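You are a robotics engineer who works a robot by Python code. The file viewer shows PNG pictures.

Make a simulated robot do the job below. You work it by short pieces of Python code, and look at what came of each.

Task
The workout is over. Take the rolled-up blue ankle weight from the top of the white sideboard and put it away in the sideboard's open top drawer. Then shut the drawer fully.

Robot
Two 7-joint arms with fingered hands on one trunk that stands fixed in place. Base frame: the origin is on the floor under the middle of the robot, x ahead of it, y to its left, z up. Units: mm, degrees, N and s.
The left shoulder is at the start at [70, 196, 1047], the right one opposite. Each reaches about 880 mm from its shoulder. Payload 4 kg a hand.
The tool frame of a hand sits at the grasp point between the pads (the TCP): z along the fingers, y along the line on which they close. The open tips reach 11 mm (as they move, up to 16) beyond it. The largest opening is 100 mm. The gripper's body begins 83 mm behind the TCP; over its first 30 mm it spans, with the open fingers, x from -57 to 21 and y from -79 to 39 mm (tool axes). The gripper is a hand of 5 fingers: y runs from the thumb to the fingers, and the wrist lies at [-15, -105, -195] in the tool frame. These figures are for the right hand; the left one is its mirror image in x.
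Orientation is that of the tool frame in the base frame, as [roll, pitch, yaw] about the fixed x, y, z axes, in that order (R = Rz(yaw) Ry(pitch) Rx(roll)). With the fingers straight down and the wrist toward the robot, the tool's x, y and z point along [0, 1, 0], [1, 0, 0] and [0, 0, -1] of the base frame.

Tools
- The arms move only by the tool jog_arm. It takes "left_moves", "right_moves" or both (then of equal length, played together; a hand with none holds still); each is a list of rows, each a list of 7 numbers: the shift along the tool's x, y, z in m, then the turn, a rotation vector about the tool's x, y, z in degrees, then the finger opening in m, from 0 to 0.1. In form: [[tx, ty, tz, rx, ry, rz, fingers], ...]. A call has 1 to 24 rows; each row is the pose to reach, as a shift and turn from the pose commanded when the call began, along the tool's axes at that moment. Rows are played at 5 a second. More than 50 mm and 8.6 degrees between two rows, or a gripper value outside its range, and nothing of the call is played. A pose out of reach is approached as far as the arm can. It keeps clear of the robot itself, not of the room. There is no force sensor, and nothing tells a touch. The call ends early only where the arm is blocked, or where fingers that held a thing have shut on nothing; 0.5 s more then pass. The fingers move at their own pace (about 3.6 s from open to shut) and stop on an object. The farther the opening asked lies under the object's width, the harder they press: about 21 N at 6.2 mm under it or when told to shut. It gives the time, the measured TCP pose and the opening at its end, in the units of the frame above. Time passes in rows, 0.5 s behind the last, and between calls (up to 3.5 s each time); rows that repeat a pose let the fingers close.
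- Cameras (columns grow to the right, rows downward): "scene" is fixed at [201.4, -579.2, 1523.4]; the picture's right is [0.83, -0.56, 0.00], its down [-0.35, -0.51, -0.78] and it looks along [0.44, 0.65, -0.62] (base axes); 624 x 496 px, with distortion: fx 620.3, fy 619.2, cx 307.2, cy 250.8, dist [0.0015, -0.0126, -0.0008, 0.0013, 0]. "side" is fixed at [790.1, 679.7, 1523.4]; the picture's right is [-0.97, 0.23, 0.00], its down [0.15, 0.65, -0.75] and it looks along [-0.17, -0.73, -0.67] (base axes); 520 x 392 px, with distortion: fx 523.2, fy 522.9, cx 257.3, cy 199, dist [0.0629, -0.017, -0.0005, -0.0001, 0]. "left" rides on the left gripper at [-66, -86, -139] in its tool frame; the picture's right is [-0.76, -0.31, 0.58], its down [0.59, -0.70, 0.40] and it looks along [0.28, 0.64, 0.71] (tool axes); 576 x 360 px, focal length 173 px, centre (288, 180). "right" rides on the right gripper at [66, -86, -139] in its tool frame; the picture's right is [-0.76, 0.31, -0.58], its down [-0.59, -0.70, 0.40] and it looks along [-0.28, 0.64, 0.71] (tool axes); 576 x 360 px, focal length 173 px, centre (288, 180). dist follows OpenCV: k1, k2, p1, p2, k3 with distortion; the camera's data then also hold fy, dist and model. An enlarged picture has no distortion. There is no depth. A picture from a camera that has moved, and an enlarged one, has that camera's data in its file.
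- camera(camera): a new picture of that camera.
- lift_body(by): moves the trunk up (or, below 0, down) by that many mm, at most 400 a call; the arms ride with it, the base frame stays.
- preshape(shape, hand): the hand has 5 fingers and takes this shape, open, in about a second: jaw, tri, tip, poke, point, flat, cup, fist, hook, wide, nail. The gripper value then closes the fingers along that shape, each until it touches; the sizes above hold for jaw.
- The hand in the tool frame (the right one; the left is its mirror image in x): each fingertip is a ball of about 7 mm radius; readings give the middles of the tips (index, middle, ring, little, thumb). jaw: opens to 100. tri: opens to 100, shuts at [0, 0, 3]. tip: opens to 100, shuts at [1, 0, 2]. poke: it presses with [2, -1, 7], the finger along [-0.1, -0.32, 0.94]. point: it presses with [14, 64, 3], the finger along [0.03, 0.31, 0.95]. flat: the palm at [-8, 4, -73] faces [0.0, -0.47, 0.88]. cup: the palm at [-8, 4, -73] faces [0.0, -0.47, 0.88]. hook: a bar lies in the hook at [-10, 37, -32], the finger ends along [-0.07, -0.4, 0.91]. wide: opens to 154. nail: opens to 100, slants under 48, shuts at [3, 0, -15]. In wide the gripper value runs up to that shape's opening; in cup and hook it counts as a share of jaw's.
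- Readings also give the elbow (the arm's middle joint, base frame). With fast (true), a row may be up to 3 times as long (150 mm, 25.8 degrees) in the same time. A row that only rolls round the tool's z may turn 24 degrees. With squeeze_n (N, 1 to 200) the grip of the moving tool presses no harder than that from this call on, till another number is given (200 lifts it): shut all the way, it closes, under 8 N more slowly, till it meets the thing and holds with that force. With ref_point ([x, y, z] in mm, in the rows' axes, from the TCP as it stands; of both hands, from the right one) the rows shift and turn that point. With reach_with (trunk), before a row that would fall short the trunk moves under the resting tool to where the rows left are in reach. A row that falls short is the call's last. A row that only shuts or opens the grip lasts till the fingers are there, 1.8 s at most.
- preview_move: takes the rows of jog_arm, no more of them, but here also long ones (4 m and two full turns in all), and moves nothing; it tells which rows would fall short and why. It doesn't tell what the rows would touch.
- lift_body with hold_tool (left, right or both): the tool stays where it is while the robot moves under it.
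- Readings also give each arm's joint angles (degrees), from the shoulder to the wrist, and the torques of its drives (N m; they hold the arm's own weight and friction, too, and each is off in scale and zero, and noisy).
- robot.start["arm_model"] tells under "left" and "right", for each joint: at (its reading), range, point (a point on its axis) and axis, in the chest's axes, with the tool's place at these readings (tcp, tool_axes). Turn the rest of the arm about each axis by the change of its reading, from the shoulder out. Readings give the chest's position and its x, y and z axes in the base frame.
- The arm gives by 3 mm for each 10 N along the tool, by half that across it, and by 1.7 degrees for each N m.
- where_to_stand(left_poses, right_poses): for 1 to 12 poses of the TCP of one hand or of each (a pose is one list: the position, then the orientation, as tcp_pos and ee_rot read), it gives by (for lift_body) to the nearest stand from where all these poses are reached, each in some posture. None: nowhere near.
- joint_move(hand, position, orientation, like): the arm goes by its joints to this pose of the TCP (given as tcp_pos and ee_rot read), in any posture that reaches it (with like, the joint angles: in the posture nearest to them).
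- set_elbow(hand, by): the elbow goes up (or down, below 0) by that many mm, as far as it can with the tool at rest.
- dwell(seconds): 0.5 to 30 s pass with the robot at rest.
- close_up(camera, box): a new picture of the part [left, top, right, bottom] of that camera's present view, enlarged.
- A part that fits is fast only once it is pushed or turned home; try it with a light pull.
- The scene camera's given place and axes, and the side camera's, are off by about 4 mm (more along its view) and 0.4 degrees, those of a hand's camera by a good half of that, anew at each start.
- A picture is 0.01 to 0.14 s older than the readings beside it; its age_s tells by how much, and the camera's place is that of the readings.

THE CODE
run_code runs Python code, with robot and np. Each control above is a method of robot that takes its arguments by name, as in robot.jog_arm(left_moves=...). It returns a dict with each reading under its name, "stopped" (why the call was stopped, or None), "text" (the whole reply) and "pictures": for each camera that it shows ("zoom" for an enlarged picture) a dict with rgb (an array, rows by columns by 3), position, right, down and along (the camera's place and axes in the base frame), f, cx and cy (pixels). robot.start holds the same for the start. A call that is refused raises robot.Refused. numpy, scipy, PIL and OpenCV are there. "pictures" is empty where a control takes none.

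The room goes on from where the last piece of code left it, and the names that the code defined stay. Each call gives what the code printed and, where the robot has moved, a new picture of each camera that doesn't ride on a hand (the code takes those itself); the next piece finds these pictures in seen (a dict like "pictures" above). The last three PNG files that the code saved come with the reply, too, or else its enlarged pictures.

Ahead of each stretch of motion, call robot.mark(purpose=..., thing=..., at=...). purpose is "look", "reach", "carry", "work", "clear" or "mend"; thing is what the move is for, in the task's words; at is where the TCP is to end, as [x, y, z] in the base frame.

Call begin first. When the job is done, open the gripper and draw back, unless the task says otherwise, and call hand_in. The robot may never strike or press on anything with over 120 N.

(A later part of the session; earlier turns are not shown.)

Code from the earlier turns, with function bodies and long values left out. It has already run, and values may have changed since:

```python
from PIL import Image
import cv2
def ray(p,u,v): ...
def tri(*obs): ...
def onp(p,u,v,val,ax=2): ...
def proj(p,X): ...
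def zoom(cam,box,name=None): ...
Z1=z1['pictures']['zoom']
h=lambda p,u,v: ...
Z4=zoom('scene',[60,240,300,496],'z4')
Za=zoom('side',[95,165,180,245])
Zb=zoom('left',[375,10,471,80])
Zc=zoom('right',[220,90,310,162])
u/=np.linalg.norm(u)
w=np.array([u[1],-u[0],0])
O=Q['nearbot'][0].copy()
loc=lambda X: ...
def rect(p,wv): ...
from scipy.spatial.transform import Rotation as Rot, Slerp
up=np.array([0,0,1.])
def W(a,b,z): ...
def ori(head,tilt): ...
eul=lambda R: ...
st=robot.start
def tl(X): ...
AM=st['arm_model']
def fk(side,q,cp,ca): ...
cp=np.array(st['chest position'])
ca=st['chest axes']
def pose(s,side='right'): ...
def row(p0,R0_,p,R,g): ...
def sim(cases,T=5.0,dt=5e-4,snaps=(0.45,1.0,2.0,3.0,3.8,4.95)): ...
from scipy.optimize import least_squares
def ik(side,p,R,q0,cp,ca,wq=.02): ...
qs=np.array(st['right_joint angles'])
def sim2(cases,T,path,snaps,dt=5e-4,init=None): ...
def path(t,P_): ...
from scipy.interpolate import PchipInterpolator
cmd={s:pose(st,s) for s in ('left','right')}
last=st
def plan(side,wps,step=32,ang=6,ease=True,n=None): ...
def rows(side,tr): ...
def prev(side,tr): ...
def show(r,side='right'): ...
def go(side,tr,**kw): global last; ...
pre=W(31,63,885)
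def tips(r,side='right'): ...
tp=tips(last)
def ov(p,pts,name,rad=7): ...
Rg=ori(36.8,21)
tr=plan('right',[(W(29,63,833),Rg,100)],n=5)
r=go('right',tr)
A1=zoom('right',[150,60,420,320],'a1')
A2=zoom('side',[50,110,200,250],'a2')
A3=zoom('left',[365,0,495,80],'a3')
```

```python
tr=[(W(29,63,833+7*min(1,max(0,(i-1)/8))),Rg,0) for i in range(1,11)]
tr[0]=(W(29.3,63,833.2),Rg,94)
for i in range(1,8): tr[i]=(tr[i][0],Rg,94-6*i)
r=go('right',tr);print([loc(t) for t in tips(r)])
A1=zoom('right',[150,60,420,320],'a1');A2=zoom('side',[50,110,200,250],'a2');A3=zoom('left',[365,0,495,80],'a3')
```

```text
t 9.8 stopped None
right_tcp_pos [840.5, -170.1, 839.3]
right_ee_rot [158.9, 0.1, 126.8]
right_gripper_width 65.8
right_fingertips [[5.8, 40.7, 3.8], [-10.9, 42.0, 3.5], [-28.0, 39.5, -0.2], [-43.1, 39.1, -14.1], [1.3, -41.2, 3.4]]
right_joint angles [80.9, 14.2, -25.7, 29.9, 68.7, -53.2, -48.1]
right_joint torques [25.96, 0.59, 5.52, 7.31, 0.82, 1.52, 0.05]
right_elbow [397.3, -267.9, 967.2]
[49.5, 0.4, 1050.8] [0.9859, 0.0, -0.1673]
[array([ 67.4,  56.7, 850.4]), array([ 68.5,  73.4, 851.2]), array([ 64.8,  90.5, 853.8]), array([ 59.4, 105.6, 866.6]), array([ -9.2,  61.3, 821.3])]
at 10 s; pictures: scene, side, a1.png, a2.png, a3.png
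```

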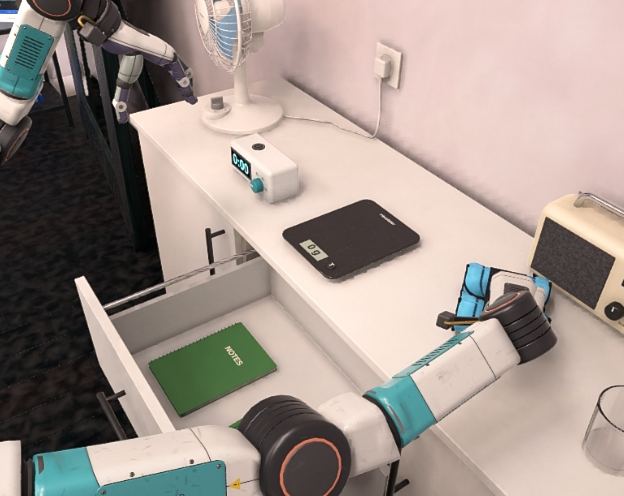

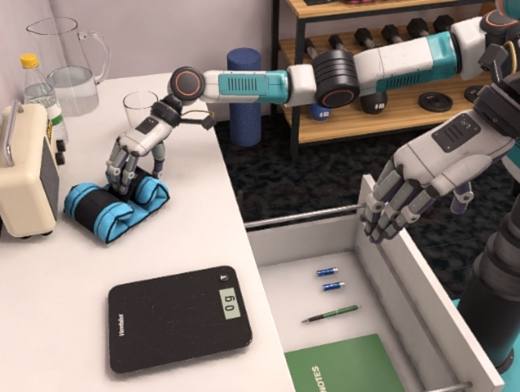

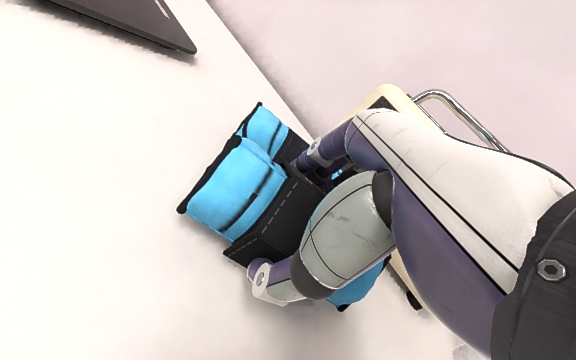

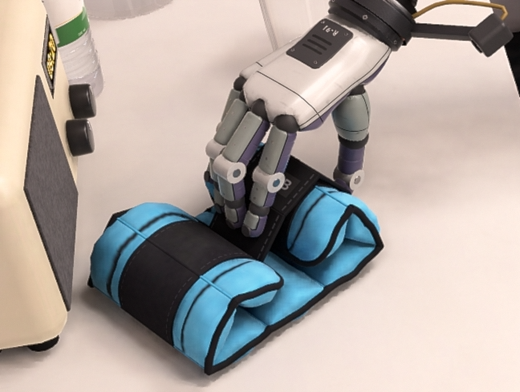

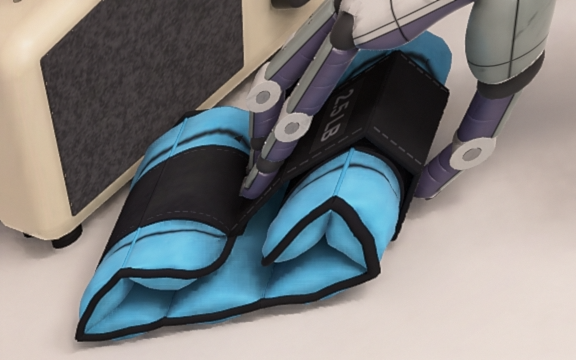

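```python
def rect(p,wv,u0=-30,u1=170,z0=795,z1=895,k=5):
    us=np.linspace(u0,u1,(u1-u0)*k);zs=np.linspace(z1,z0,(z1-z0)*k)
    U,Zz=np.meshgrid(us,zs)
    X=O+U[...,None]*u+wv*w+Zz[...,None]*up
    uv=proj(p,X.reshape(-1,3)).reshape(U.shape+(2,)).astype(np.float32)
    im=cv2.remap(p['rgb'],uv[...,0],uv[...,1],cv2.INTER_CUBIC)
    im=(255*(im/255.)**.55).astype(np.uint8)
    for a in range(u0,u1+1,10): cv2.line(im,((a-u0)*k,0),((a-u0)*k,2000),(255,0,0) if a%50==0 else (160,160,160),1)
    for a in range(800,z1+1,10): cv2.line(im,(0,(z1-a)*k),(2000,(z1-a)*k),(255,0,0) if a%50==0 else (160,160,160),1)
    for t in tips(last)[[0,1,2,4]]:
        l_=loc(t);cv2.circle(im,(int((l_[0]-u0)*k),int((z1-l_[2])*k)),7*k,(0,255,0),1)
    return im
Zb2=zoom('left',[375,10,471,80])
Image.fromarray(np.vstack([rect(Zb2,0),rect(Zb2,37.5)])).save('prof.png')
```

```text
at 10 s; pictures: prof.png
```

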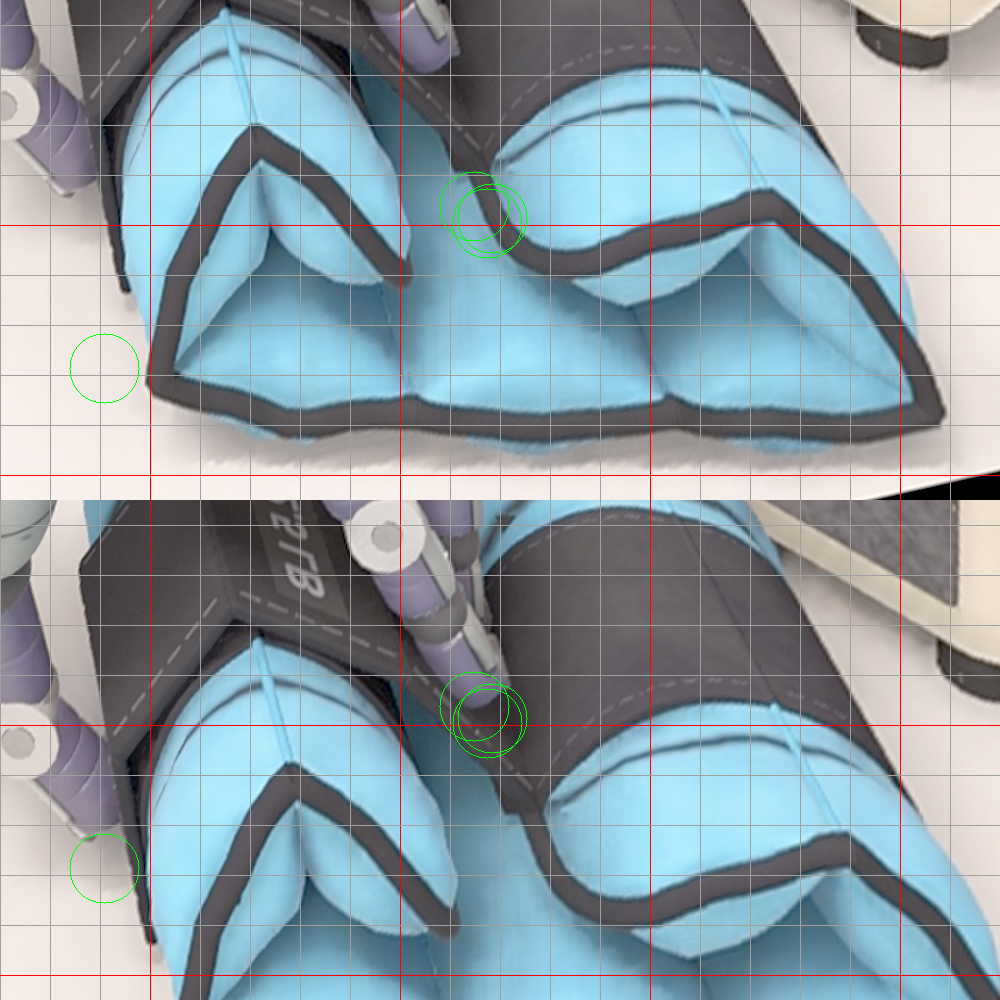

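```python
robot.mark(purpose='carry',thing='rolled-up blue ankle weight',at=[550,-30,650])
zs=840+np.cumsum([2,2,2.5,3,3,3.5,4,5,6,7,7,5])
tr=[(W(29+min(5,(z-840)*.25),63,z),Rg,0) for z in zs]
r=go('right',tr);print([loc(t) for t in tips(r)])
A1=zoom('right',[150,60,420,320],'a1');A2=zoom('side',[50,110,200,250],'a2');A3=zoom('left',[365,0,495,80],'a3')
```

```text
t 13.3 stopped None
right_tcp_pos [847.3, -167.2, 889.8]
right_ee_rot [159.5, 0.0, 127.0]
right_gripper_width 48.9
right_fingertips [[6.5, 32.0, 4.1], [-11.6, 32.5, 3.6], [-26.5, 31.7, 1.6], [-41.8, 34.5, -13.3], [-1.3, -32.5, 2.9]]
right_joint angles [86.8, 13.3, -26.2, 27.2, 67.0, -56.5, -45.6]
right_joint torques [32.39, 1.72, 7.27, 10.54, 1.6, 1.85, 0.21]
right_elbow [406.2, -262.0, 999.8]
[50.8, 0.9, 1050.5] [0.9857, 0.0, -0.1686]
[array([ 66.6,  57.7, 897.2]), array([ 66.9,  75.8, 897.8]), array([ 65.5,  90.7, 899.4]), array([ 63. , 106. , 914.3]), array([  5.8,  65.7, 875.7])]
at 13 s; pictures: scene, side, a1.png, a2.png, a3.png
```

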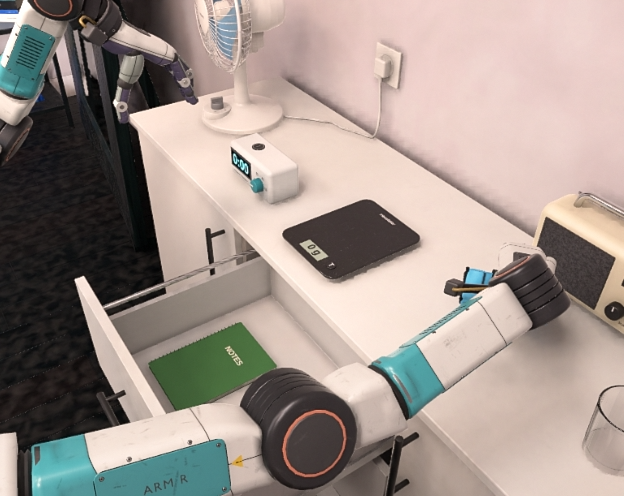

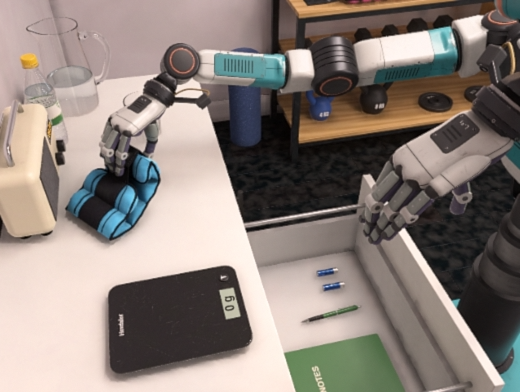

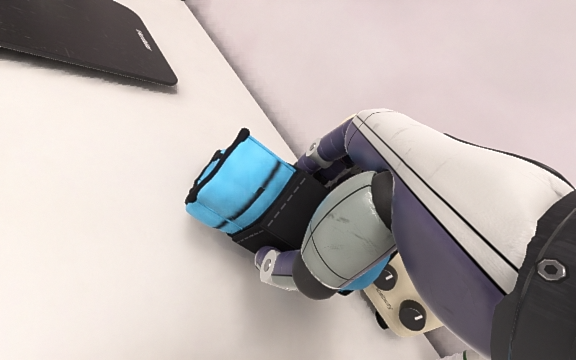

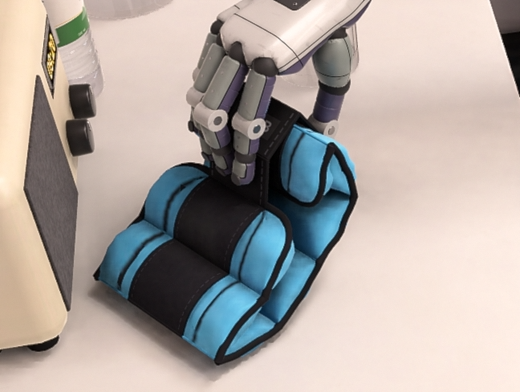

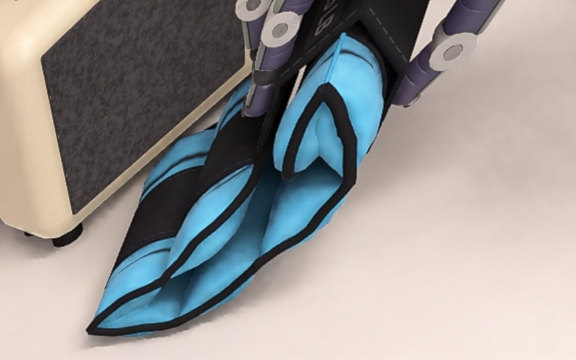

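```python
Zb2=zoom('left',[375,0,471,75]);Za2=zoom('side',[85,135,180,245])
Image.fromarray(np.vstack([np.hstack([rect(p_,0,-30,170,795,945,3),rect(p_,37.5,-30,170,795,945,3)]) for p_ in (Zb2,Za2)])).save('prof.png')
```

```text
at 13 s; pictures: prof.png
```

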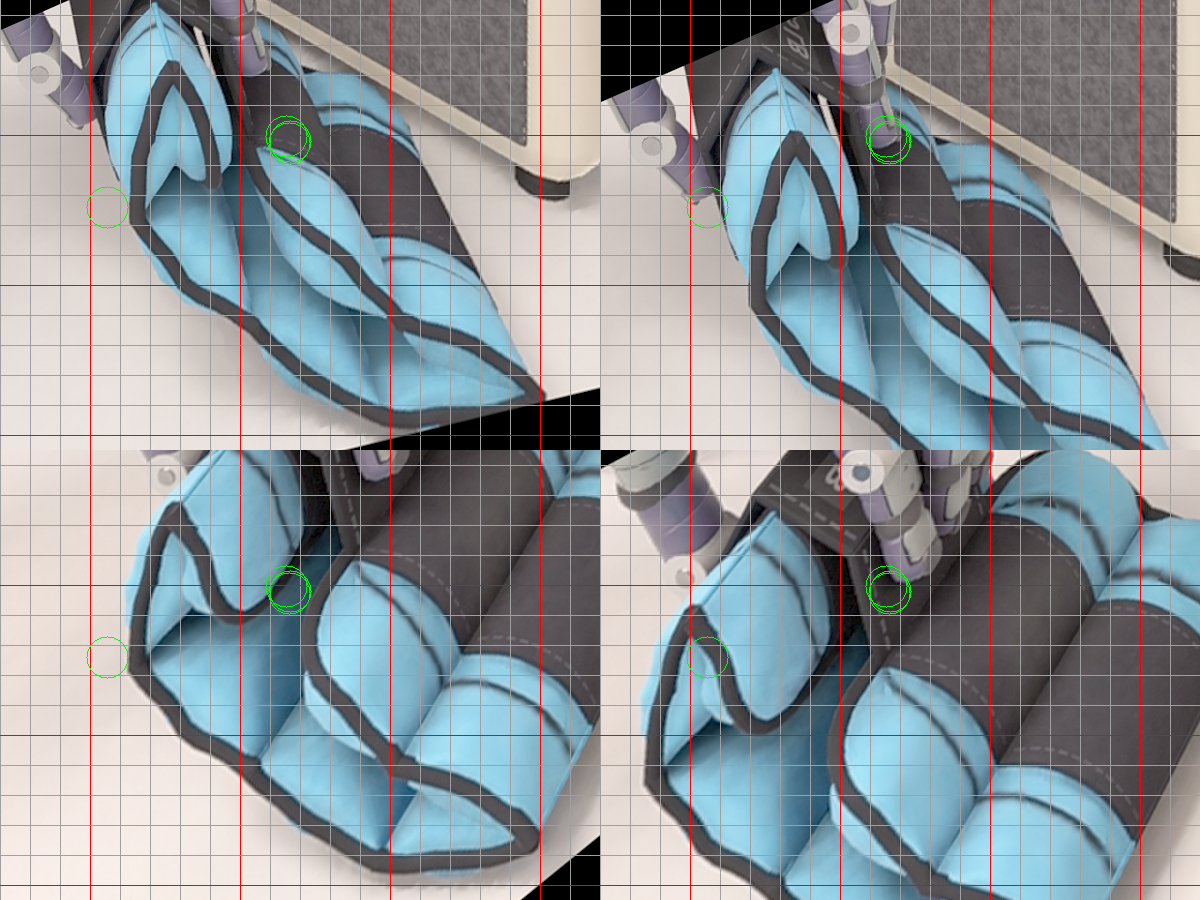

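```python
def ik3(side,p,R,q0,j3):
    rg=np.array(AM[side]['range']);q0=np.clip(q0,rg[:,0]+.1,rg[:,1]-.1)
    def f(q):
        a,b,_=fk(side,q,cp,ca);return np.r_[a-p,Rot.from_matrix(b@R.T).as_rotvec(degrees=True)*3,(q[2]-j3)*.3,.002*(q-q0)]
    s=least_squares(f,q0,bounds=(rg[:,0],rg[:,1]));return s.x,np.linalg.norm(s.fun[:6])
def boxd(Pts,lo,hi): return np.linalg.norm(Pts-np.clip(Pts,lo,hi),axis=1).min()
def clear(side,q,dx=0):
    pp=fk(side,q,cp,ca)[2];seg=np.vstack([np.linspace(pp[1],pp[3],30),np.linspace(pp[3],pp[5],30)])
    return dict(front=round(boxd(seg,[329+dx,-161,555],[348+dx,373,776])),rail=round(boxd(seg,[348+dx,-135,570],[700,-108,732])),top=round(boxd(seg,[646,-700,0],[1100,900,800]))),pp[3].round().tolist()
qn=np.array(last['right_joint angles'])
for p,R in [([590,-28,985],ori(0,10)),([598,-26,730],ori(0,0)),([535,-26,650],ori(0,0))]:
    for j3 in (-15,-26,-40,-55,-70):
        q,e=ik3('right',np.array(p,float),R,qn,j3);print(p,q.round(),round(e,1),clear('right',q))
geo2=[dict(a=25,b=12,r=12),dict(a=25,b=13,r=9),dict(a=24,b=12,r=5)]
cases=[dict(**g,mu=.9,muf=1.0,lim=148,fr=5,back=bk,t2=t2,zend=865) for g in geo2 for t2,bk in ((0,50),(0,75),(8,75))]
im,_=sim2(cases,10.5,path,(5.9,6.7,7.4,8.15,9.4,10.45));Image.fromarray(im).save('sim.png')
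```

```text
[590, -28, 985] [  74.   12.  -39.  110.   23. -115.   46.] 1.8 ({'front': 177, 'rail': 224, 'top': 288}, [386.0, -250.0, 924.0])
[590, -28, 985] [  75.   13.  -39.  110.   23. -115.   46.] 1.0 ({'front': 180, 'rail': 227, 'top': 288}, [387.0, -252.0, 926.0])
[590, -28, 985] [  75.   13.  -40.  110.   24. -115.   47.] 0.0 ({'front': 184, 'rail': 231, 'top': 289}, [388.0, -254.0, 930.0])
[590, -28, 985] [  87.   23.  -55.  110.   39. -107.   62.] 0.0 ({'front': 258, 'rail': 310, 'top': 320}, [390.0, -307.0, 992.0])
[590, -28, 985] [ 99.  29. -70. 110.  50. -97.  71.] 0.0 ({'front': 308, 'rail': 362, 'top': 365}, [384.0, -336.0, 1054.0])
[598, -26, 730] [ 34. -12. -15. 101. -15. -92.  12.] 0.0 ({'front': 35, 'rail': 84, 'top': 198}, [234.0, -115.0, 756.0])
[598, -26, 730] [ 38.  -0. -26. 101.  -4. -94.  25.] 0.0 ({'front': 28, 'rail': 76, 'top': 198}, [259.0, -180.0, 760.0])
[598, -26, 730] [ 46.  12. -40. 101.   9. -93.  41.] 0.0 ({'front': 58, 'rail': 109, 'top': 198}, [291.0, -246.0, 789.0])
[598, -26, 730] [ 57.  21. -55. 101.  20. -90.  55.] 0.0 ({'front': 106, 'rail': 151, 'top': 198}, [322.0, -294.0, 835.0])
[598, -26, 730] [ 68.  26. -70. 101.  29. -84.  66.] 0.0 ({'front': 147, 'rail': 179, 'top': 198}, [347.0, -321.0, 887.0])
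[535, -26, 650] [ 17. -14. -15. 107. -20. -81.  10.] 0.0 ({'front': 24, 'rail': 84, 'top': 221}, [142.0, -103.0, 724.0])
[535, -26, 650] [ 22.  -1. -26. 107. -11. -85.  25.] 0.0 ({'front': 18, 'rail': 66, 'top': 221}, [171.0, -176.0, 719.0])
[535, -26, 650] [ 31.  12. -40. 107.  -1. -87.  42.] 0.0 ({'front': 18, 'rail': 66, 'top': 221}, [214.0, -250.0, 740.0])
[535, -26, 650] [ 42.  22. -55. 107.   9. -86.  57.] 0.0 ({'front': 38, 'rail': 87, 'top': 221}, [259.0, -302.0, 780.0])
[535, -26, 650] [ 54.  28. -70. 107.  16. -83.  70.] 0.0 ({'front': 66, 'rail': 107, 'top': 221}, [298.0, -330.0, 827.0])
at 13 s; pictures: sim.png
```

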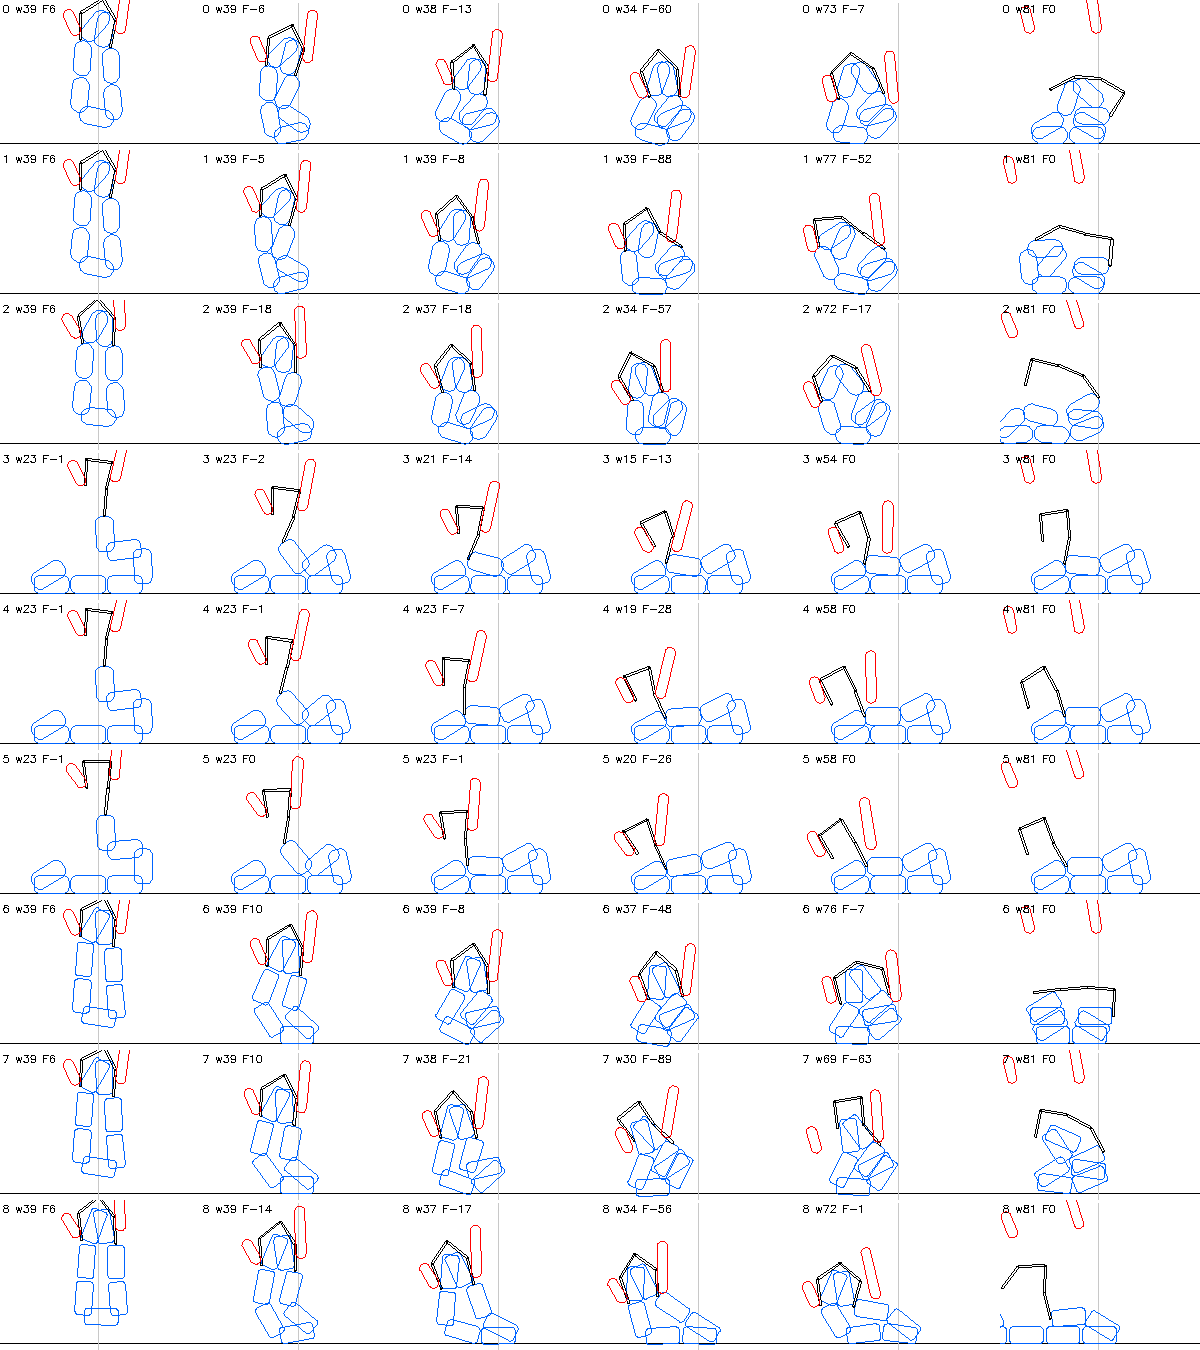

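```python
tr=plan('right',[(W(35,63,950),Rg,0),([825,-158,992],ori(33,19),0)],n=13)
r=go('right',tr)
A1=zoom('right',[150,60,420,320],'a1');A2=zoom('side',[40,80,200,240],'a2');A3=zoom('left',[350,0,500,90],'a3')
```

```text
t 17.0 stopped None
right_tcp_pos [825.1, -158.2, 990.9]
right_ee_rot [161.1, -0.3, 123.3]
right_gripper_width 48.5
right_fingertips [[6.5, 32.0, 4.1], [-9.9, 31.5, 3.8], [-27.8, 32.5, 1.2], [-41.8, 34.5, -13.3], [0.0, -32.9, 3.2]]
right_joint angles [90.7, 17.1, -31.2, 42.9, 61.2, -65.4, -24.7]
right_joint torques [32.51, 1.46, 9.04, 10.05, 1.18, 2.67, 0.16]
right_elbow [403.3, -279.6, 1023.9]
[50.8, 0.9, 1050.7] [0.9857, 0.0, -0.1684]
at 17 s; pictures: scene, side, a1.png, a2.png, a3.png
```

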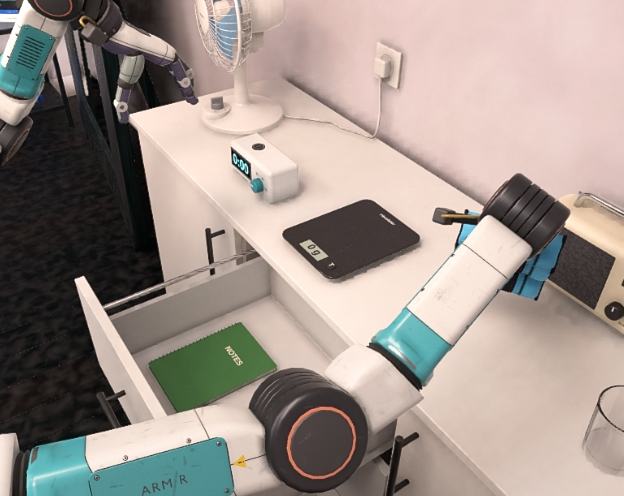

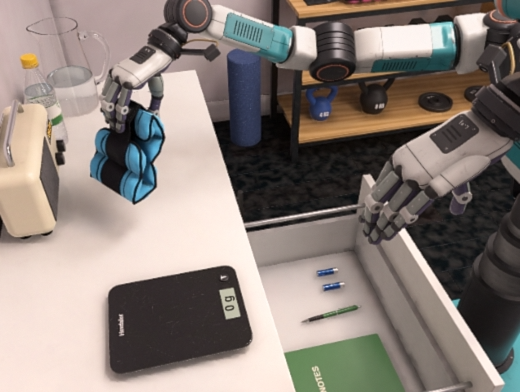

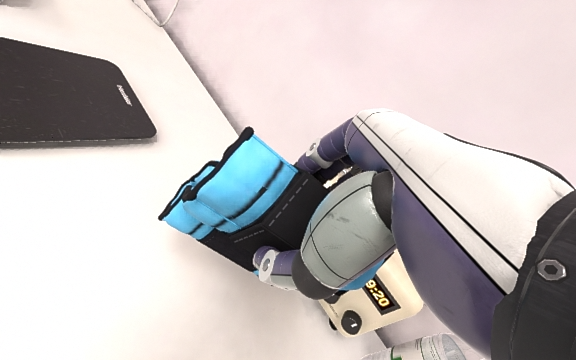

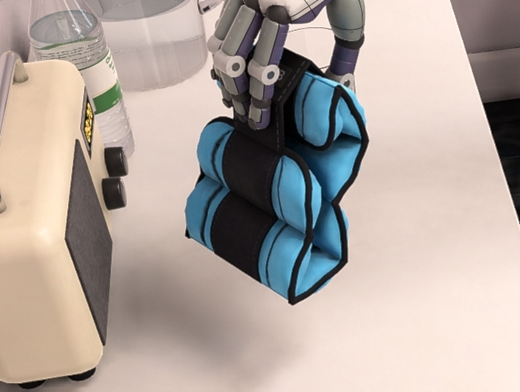

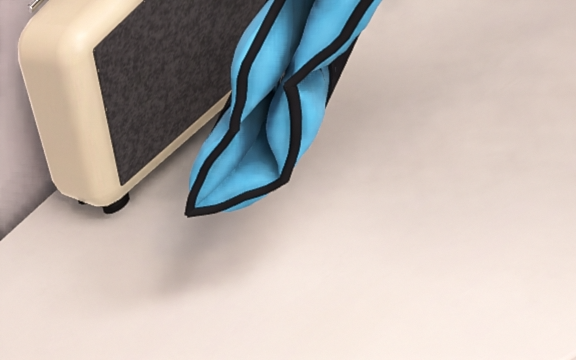

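```python
pT,RT=pose(last);f_=np.array([np.cos(np.radians(33.3)),np.sin(np.radians(33.3)),0]);l_=np.array([-f_[1],f_[0],0])
rel=lambda X:np.array([(X-pT)@f_,(X-pT)@l_,(X-pT)[2]]).round(1)
for nm,o in dict(h56=[(A2,292,301),(A3,190,212)],h45=[(A2,345,261),(A3,286,180),(A1,161,218)],h34=[(A2,336,206),(A3,289,85)],h67=[(A2,309,238),(A3,235,127)],h23=[(A2,366,142),(A1,185,200)]).items():
    X,e=tri(*o);print(nm,rel(X),e)
X,e=tri((A2,187,236),(seen['scene'],537,300));print('h56 R',rel(X),e)
```

```text
h56 [  69.9   72.  -108.3] [0.9, 0.9]
h45 [  18.1   68.3 -103.2] [1.2, 1.1, 1.3]
h34 [ 16.8  68.7 -49.8] [0.1, 0.1]
h67 [ 43.3  67.6 -65. ] [0.0, 0.0]
h23 [-23.   61.7 -16.8] [0.7, 0.7]
h56 R [  62.8  -74.7 -137.4] [8.5, 8.5]
at 17 s; pictures: none, as the robot has not moved
```

```python
A1=zoom('right',[150,60,420,320],'a1');A2=zoom('side',[40,80,200,240],'a2');A3=zoom('left',[350,0,500,90],'a3')
```

```text
at 17 s; pictures: a1.png, a2.png, a3.png
```

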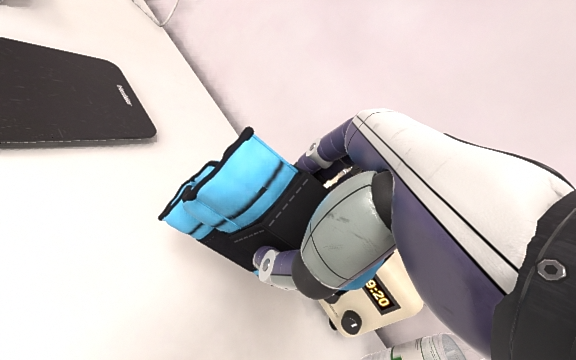

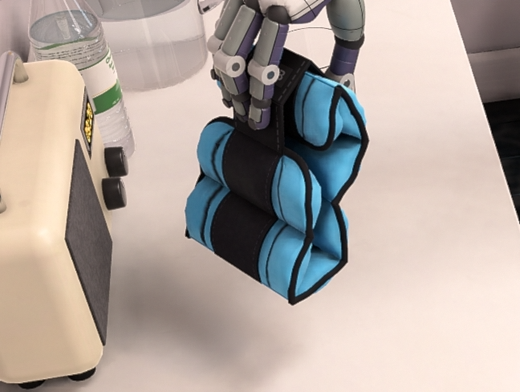

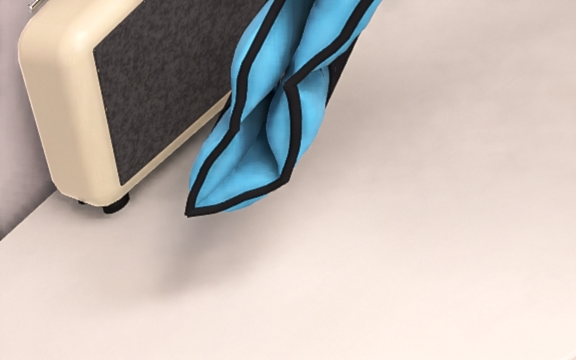

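```python
def path(t,P_):
    cl=lambda a,b:np.clip((t-a)/(b-a),0,1)
    z=873-40*cl(.45,1)+7*cl(1,2.5)+151*cl(2.7,4.7)-50*cl(5.5,6)-(941-P_['zend'])*cl(6,8)+100*cl(9.5,10.3)
    x=30-P_['back']*cl(6.0,7.5)
    return x+1j*z, np.radians(21+(P_['t2']-21)*cl(4.9,5.5)), (57.5 if t<1 else 7 if t<8.2 else 48)
cases=[dict(a=26,b=13,r=13,mu=.9,muf=1.1,lim=150,fr=fr_,back=bk,t2=t2,zend=860) for fr_ in (25,50,90) for t2,bk in ((0,60),(8,60),(8,85))]
im,_=sim2(cases,10.5,path,(3.37,4.85,5.9,7.0,8.15,10.45));Image.fromarray(im).save('sim.png')
```

```text
at 17 s; pictures: sim.png
```

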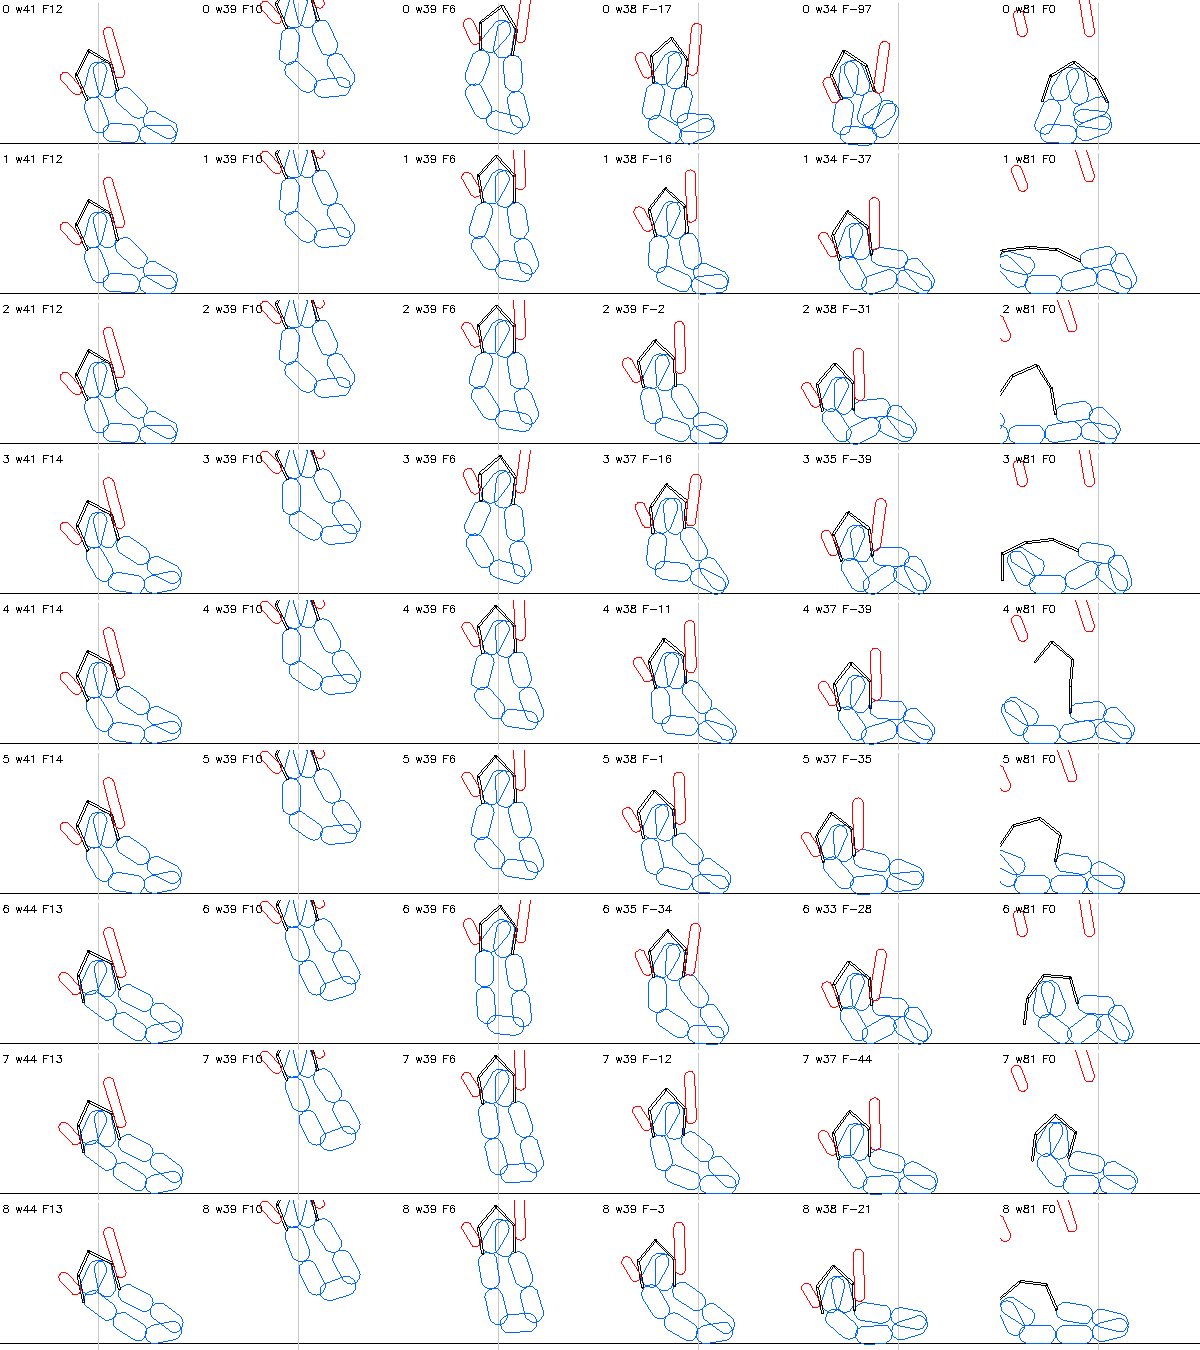

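```python
def follow(side,q,tr):
    out=[]
    for p,R,_ in tr:
        q,e=ik(side,np.array(p),R,q,cp,ca,wq=.05);out.append(q)
    return out
sv=cmd['right']
cmd['right']=pose(st)
t1=plan('right',[([740,-190,965],ori(22,15),100),(pre,ori(36.8,22),100)],n=24)
print(follow('right',qs,t1)[-1].round(1),'real [84.2, 14.8, -26.9, 31.7, 68.2, -55.8, -44.0]')
cmd['right']=(W(34,63,890),Rg)
t1=plan('right',[(W(35,63,950),Rg,0),([825,-158,992],ori(33,19),0)],n=13)
print(follow('right',np.array([86.8, 13.3, -26.2, 27.2, 67.0, -56.5, -45.6]),t1)[-1].round(1),'real',last['right_joint angles'])
cmd['right']=sv
t1=plan('right',[([660,-70,985],ori(12,10),0),([575,-28,930],ori(0,5),0),([585,-28,720],ori(0,5),0),([540,-28,640],ori(0,5),0)],n=24)
for q,x in zip(follow('right',np.array(last['right_joint angles']),t1),t1): print(x[0].round(),q.round(),clear('right',q))
```

```text
[ 84.1  13.6 -22.5  30.6  64.7 -56.5 -45.5] real [84.2, 14.8, -26.9, 31.7, 68.2, -55.8, -44.0]
[ 90.8  16.5 -30.3  42.1  60.2 -65.3 -25.2] real [90.7, 17.1, -31.2, 42.9, 61.2, -65.4, -24.7]
[ 812. -151.  992.] [ 88.  19. -32.  50.  59. -67. -18.] ({'front': 263, 'rail': 314, 'top': 294}, [398.0, -290.0, 1007.0])
[ 796. -142.  992.] [ 86.  20. -33.  58.  56. -69. -11.] ({'front': 256, 'rail': 308, 'top': 292}, [394.0, -298.0, 994.0])
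[ 778. -132.  991.] [ 84.  21. -34.  66.  53. -72.  -3.] ({'front': 251, 'rail': 302, 'top': 292}, [389.0, -305.0, 982.0])
[ 759. -122.  991.] [ 82.  22. -35.  73.  50. -75.   4.] ({'front': 246, 'rail': 298, 'top': 294}, [385.0, -310.0, 973.0])
[ 737. -110.  990.] [ 81.  23. -36.  80.  46. -79.  11.] ({'front': 242, 'rail': 293, 'top': 296}, [383.0, -313.0, 966.0])
[715. -99. 989.] [ 80.  23. -37.  86.  44. -83.  18.] ({'front': 238, 'rail': 289, 'top': 299}, [381.0, -313.0, 960.0])
[692. -86. 988.] [ 79.  23. -38.  91.  41. -88.  25.] ({'front': 234, 'rail': 285, 'top': 302}, [380.0, -311.0, 955.0])
[668. -74. 986.] [ 79.  22. -39.  96.  39. -94.  31.] ({'front': 230, 'rail': 280, 'top': 303}, [381.0, -307.0, 952.0])
[642. -61. 981.] [ 78.  21. -40. 101.  36. -99.  37.] ({'front': 223, 'rail': 272, 'top': 302}, [382.0, -301.0, 948.0])
[611. -45. 968.] [  76.   20.  -42.  107.   34. -105.   44.] ({'front': 210, 'rail': 259, 'top': 299}, [381.0, -292.0, 937.0])
[585. -33. 949.] [  74.   18.  -44.  111.   31. -110.   50.] ({'front': 195, 'rail': 243, 'top': 295}, [379.0, -283.0, 925.0])
[575. -28. 928.] [  72.   17.  -46.  112.   29. -113.   54.] ({'front': 183, 'rail': 231, 'top': 293}, [376.0, -278.0, 913.0])
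[576. -28. 904.] [  70.   18.  -47.  113.   27. -110.   54.] ({'front': 174, 'rail': 223, 'top': 295}, [368.0, -283.0, 899.0])
[577. -28. 875.] [  67.   20.  -49.  113.   25. -107.   55.] ({'front': 164, 'rail': 214, 'top': 293}, [358.0, -289.0, 884.0])
[579. -28. 843.] [  64.   21.  -50.  112.   23. -103.   55.] ({'front': 152, 'rail': 201, 'top': 285}, [347.0, -295.0, 869.0])
[581. -28. 811.] [ 60.  22. -52. 111.  20. -99.  56.] ({'front': 137, 'rail': 187, 'top': 269}, [335.0, -300.0, 855.0])
[583. -28. 779.] [ 58.  22. -54. 110.  18. -95.  57.] ({'front': 122, 'rail': 171, 'top': 247}, [324.0, -303.0, 842.0])
[584. -28. 749.] [ 55.  23. -55. 108.  16. -91.  57.] ({'front': 107, 'rail': 155, 'top': 227}, [314.0, -305.0, 832.0])
[585. -28. 724.] [ 53.  23. -56. 106.  14. -88.  58.] ({'front': 93, 'rail': 140, 'top': 213}, [306.0, -306.0, 823.0])
[582. -28. 702.] [ 51.  23. -58. 105.  12. -85.  59.] ({'front': 80, 'rail': 126, 'top': 205}, [298.0, -307.0, 815.0])
[572. -28. 683.] [ 49.  24. -59. 105.  10. -84.  60.] ({'front': 67, 'rail': 112, 'top': 207}, [288.0, -310.0, 808.0])
[561. -28. 666.] [ 47.  24. -60. 106.   8. -83.  61.] ({'front': 54, 'rail': 100, 'top': 213}, [279.0, -313.0, 800.0])
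[549. -28. 652.] [ 45.  25. -61. 107.   6. -82.  62.] ({'front': 43, 'rail': 89, 'top': 221}, [269.0, -316.0, 794.0])
[540. -28. 640.] [ 44.  25. -61. 107.   5. -81.  63.] ({'front': 33, 'rail': 80, 'top': 229}, [262.0, -318.0, 789.0])
at 17 s; pictures: none, as the robot has not moved
```

```python
qn=np.array(last['right_joint angles'])
for j3 in (-31,-50,-60,-70):
    q,e=ik3('right',*cmd['right'],qn,j3);o=follow('right',q,t1)
    print(j3,clear('right',q)[1],'->',o[-1].round(),clear('right',o[-1]))
```

```text
-31 [402.0, -280.0, 1022.0] -> [ 44.  25. -61. 107.   5. -81.  63.] ({'front': 33, 'rail': 80, 'top': 229}, [261.0, -317.0, 788.0])
-50 [397.0, -301.0, 1042.0] -> [ 60.  30. -82. 107.  13. -79.  80.] ({'front': 67, 'rail': 99, 'top': 229}, [313.0, -342.0, 853.0])
-60 [395.0, -308.0, 1054.0] -> [ 69.  31. -93. 107.  17. -77.  88.] ({'front': 82, 'rail': 104, 'top': 229}, [337.0, -344.0, 889.0])
-70 [392.0, -314.0, 1068.0] -> [  78.   29. -103.  107.   20.  -74.   96.] ({'front': 86, 'rail': 109, 'top': 229}, [358.0, -339.0, 925.0])
at 17 s; pictures: none, as the robot has not moved
```

```python
robot.mark(purpose='carry',thing='rolled-up blue ankle weight',at=[542,-27,640])
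r=robot.set_elbow(hand='right',by=35);last=r;show(r)
Rp=ori(0,5)
tr=plan('right',[([670,-75,978],ori(13,10),0),([572,-28,925],ori(0,5),0),([570,-26,800],Rp,0),([580,-26,745],Rp,0)],n=24)
prev('right',tr)
if r['right_gripper_width']>35 and not r['stopped']:
    r=go('right',tr)
    A1=zoom('scene',[150,250,420,496],'a1');A2=zoom('side',[220,150,400,340],'a2');A3=zoom('left',[420,80,576,260],'a3')
```

```text
t 18.4 stopped None
right_tcp_pos [824.9, -158.5, 991.0]
right_ee_rot [161.0, -0.1, 123.0]
right_gripper_width 48.9
right_fingertips [[6.5, 32.0, 4.1], [-10.8, 31.6, 4.7], [-27.0, 31.4, 0.2], [-41.8, 34.5, -13.3], [0.0, -32.9, 3.2]]
right_joint angles [98.0, 24.0, -59.7, 43.3, 84.8, -55.5, -21.0]
right_joint torques [32.42, 0.0, 12.31, 5.17, 0.98, 2.76, 0.09]
right_elbow [394.3, -312.6, 1054.0]
[51.0, 0.8, 1050.3] [0.9856, 0.0, -0.169]
every row is in reach
right fingertips at the last pose, as now bent (base frame): [[612.0, -20.0, 744.0], [612.0, -37.0, 744.0], [612.0, -53.0, 748.0], [613.0, -68.0, 761.0], [547.0, -26.0, 739.0]]
t 23.6 stopped None
right_tcp_pos [576.9, -25.3, 745.7]
right_ee_rot [175.0, 0.0, 90.2]
right_gripper_width 42.6
right_fingertips [[5.9, 30.0, 4.0], [-10.3, 29.2, 3.8], [-27.2, 31.4, 1.2], [-41.5, 28.7, -12.4], [-0.1, -33.1, 4.3]]
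right_joint angles [82.6, 30.7, -89.4, 109.5, 31.6, -80.5, 83.6]
right_joint torques [22.95, -0.1, 15.57, 3.27, -2.04, 0.66, 0.11]
right_elbow [366.9, -345.8, 956.5]
[50.8, 1.0, 1050.2] [0.9856, 0.0, -0.1688]
at 24 s; pictures: scene, side, a1.png, a2.png, a3.png
```

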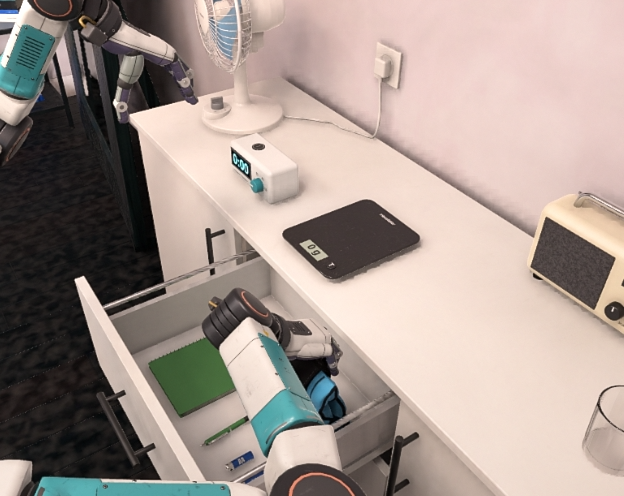

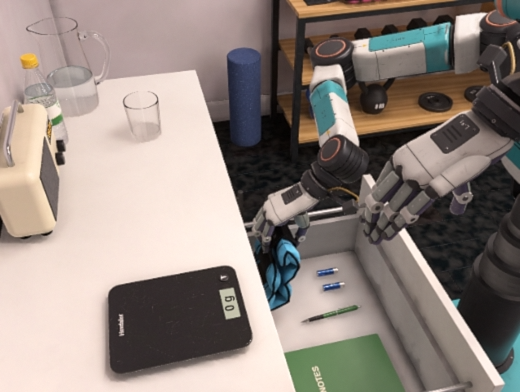

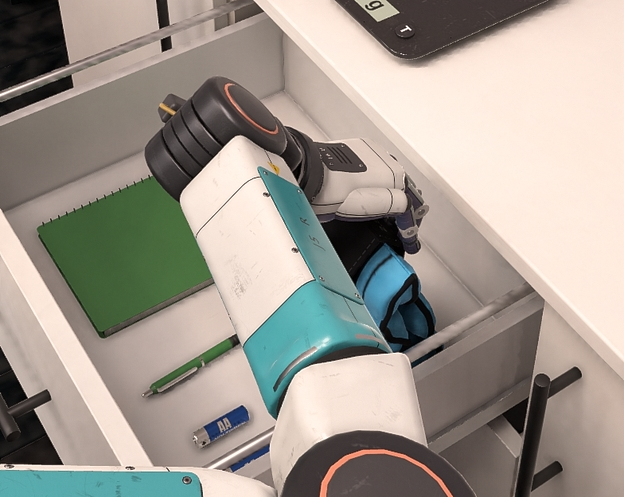

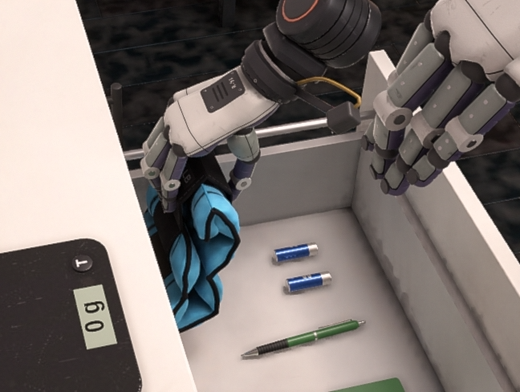

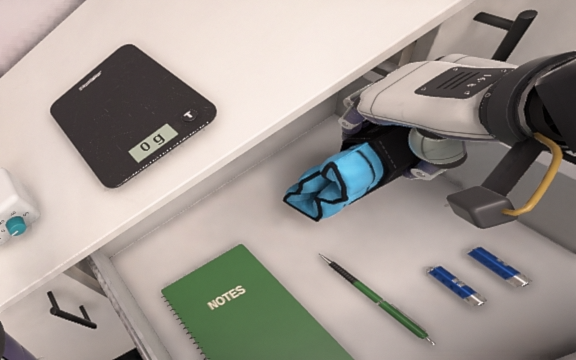

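```python
B1=zoom('right',[120,60,420,340],'a1');B2=zoom('side',[245,215,325,320],'a2');B3=zoom('left',[440,120,540,205],'a3')
```

```text
at 24 s; pictures: a1.png, a2.png, a3.png
```

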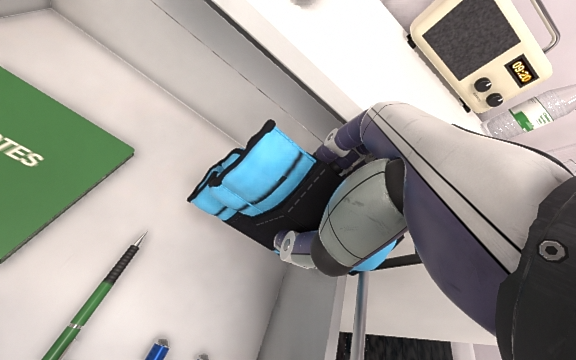

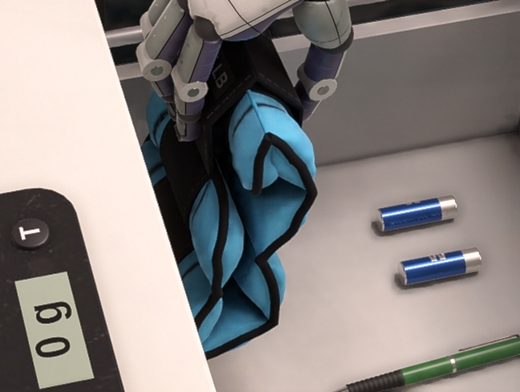

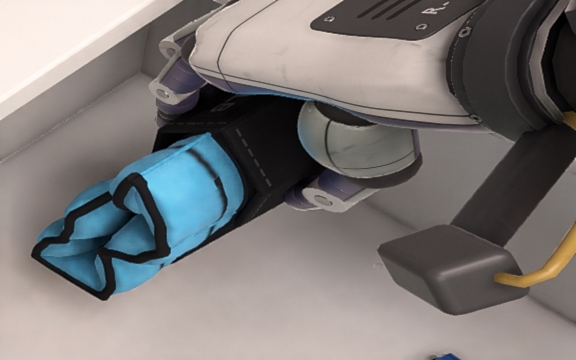

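```python
for nm,o in dict(h12=[(B2,267,137),(B3,135,179),(B1,272,124)],h23=[(B2,313,192),(B3,165,252),(B1,212,185)],h34=[(B2,261,260),(B3,104,253)],h45=[(B2,275,324),(B3,105,296),(B1,190,199)],h67=[(B2,216,296),(B3,68,237)]).items():
    print(nm,tri(*o))
print('h56',onp(B3,35,254,42,1))
print('pen tip',tri((B1,148,230),(A2,242,357),(A3,319,254)),onp(B1,148,230,585))
print('nb corner',tri((B1,134,150),(A3,242,243),(Z4,500,246)))
print('right wall/floor',onp(B1,283,262,580),onp(B1,257,358,580),onp(B2,320,167,580),onp(B2,510,132,580))
print('back floor line',onp(B1,50,10,580),onp(B1,215,122,580), tri((B1,50,10),(Z4,489,105),(A1,283,90)))
```

```text
h12 (array([578. ,  32. , 783.8]), [0.3, 2.0, 2.3])
h23 (array([551.6,  35.3, 736.9]), [0.6, 1.2, 1.1])
h34 (array([579.8,  40.4, 695.4]), [0.3, 0.3])
h45 (array([572.2,  42.5, 642. ]), [1.8, 0.1, 1.9])
h67 (array([604.9,  39.4, 672. ]), [0.9, 0.9])
h56 [626.1  42.  613.2]
pen tip (array([547. ,  57.2, 578.6]), [1.9, 1.7, 0.4]) [547.1  55.6 585. ]
nb corner (array([608.8, 124. , 591.9]), [1.0, 0.8, 1.2])
right wall/floor [ 589.1 -108.4  580. ] [ 488.1 -116.8  580. ] [ 493.3 -113.3  580. ] [ 363.8 -113.6  580. ]
back floor line [711.3 315.3 580. ] [720.8  85.  580. ] (array([714.3, 321.1, 579. ]), [3.5, 2.1, 2.0])
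at 24 s; pictures: none, as the robot has not moved
```

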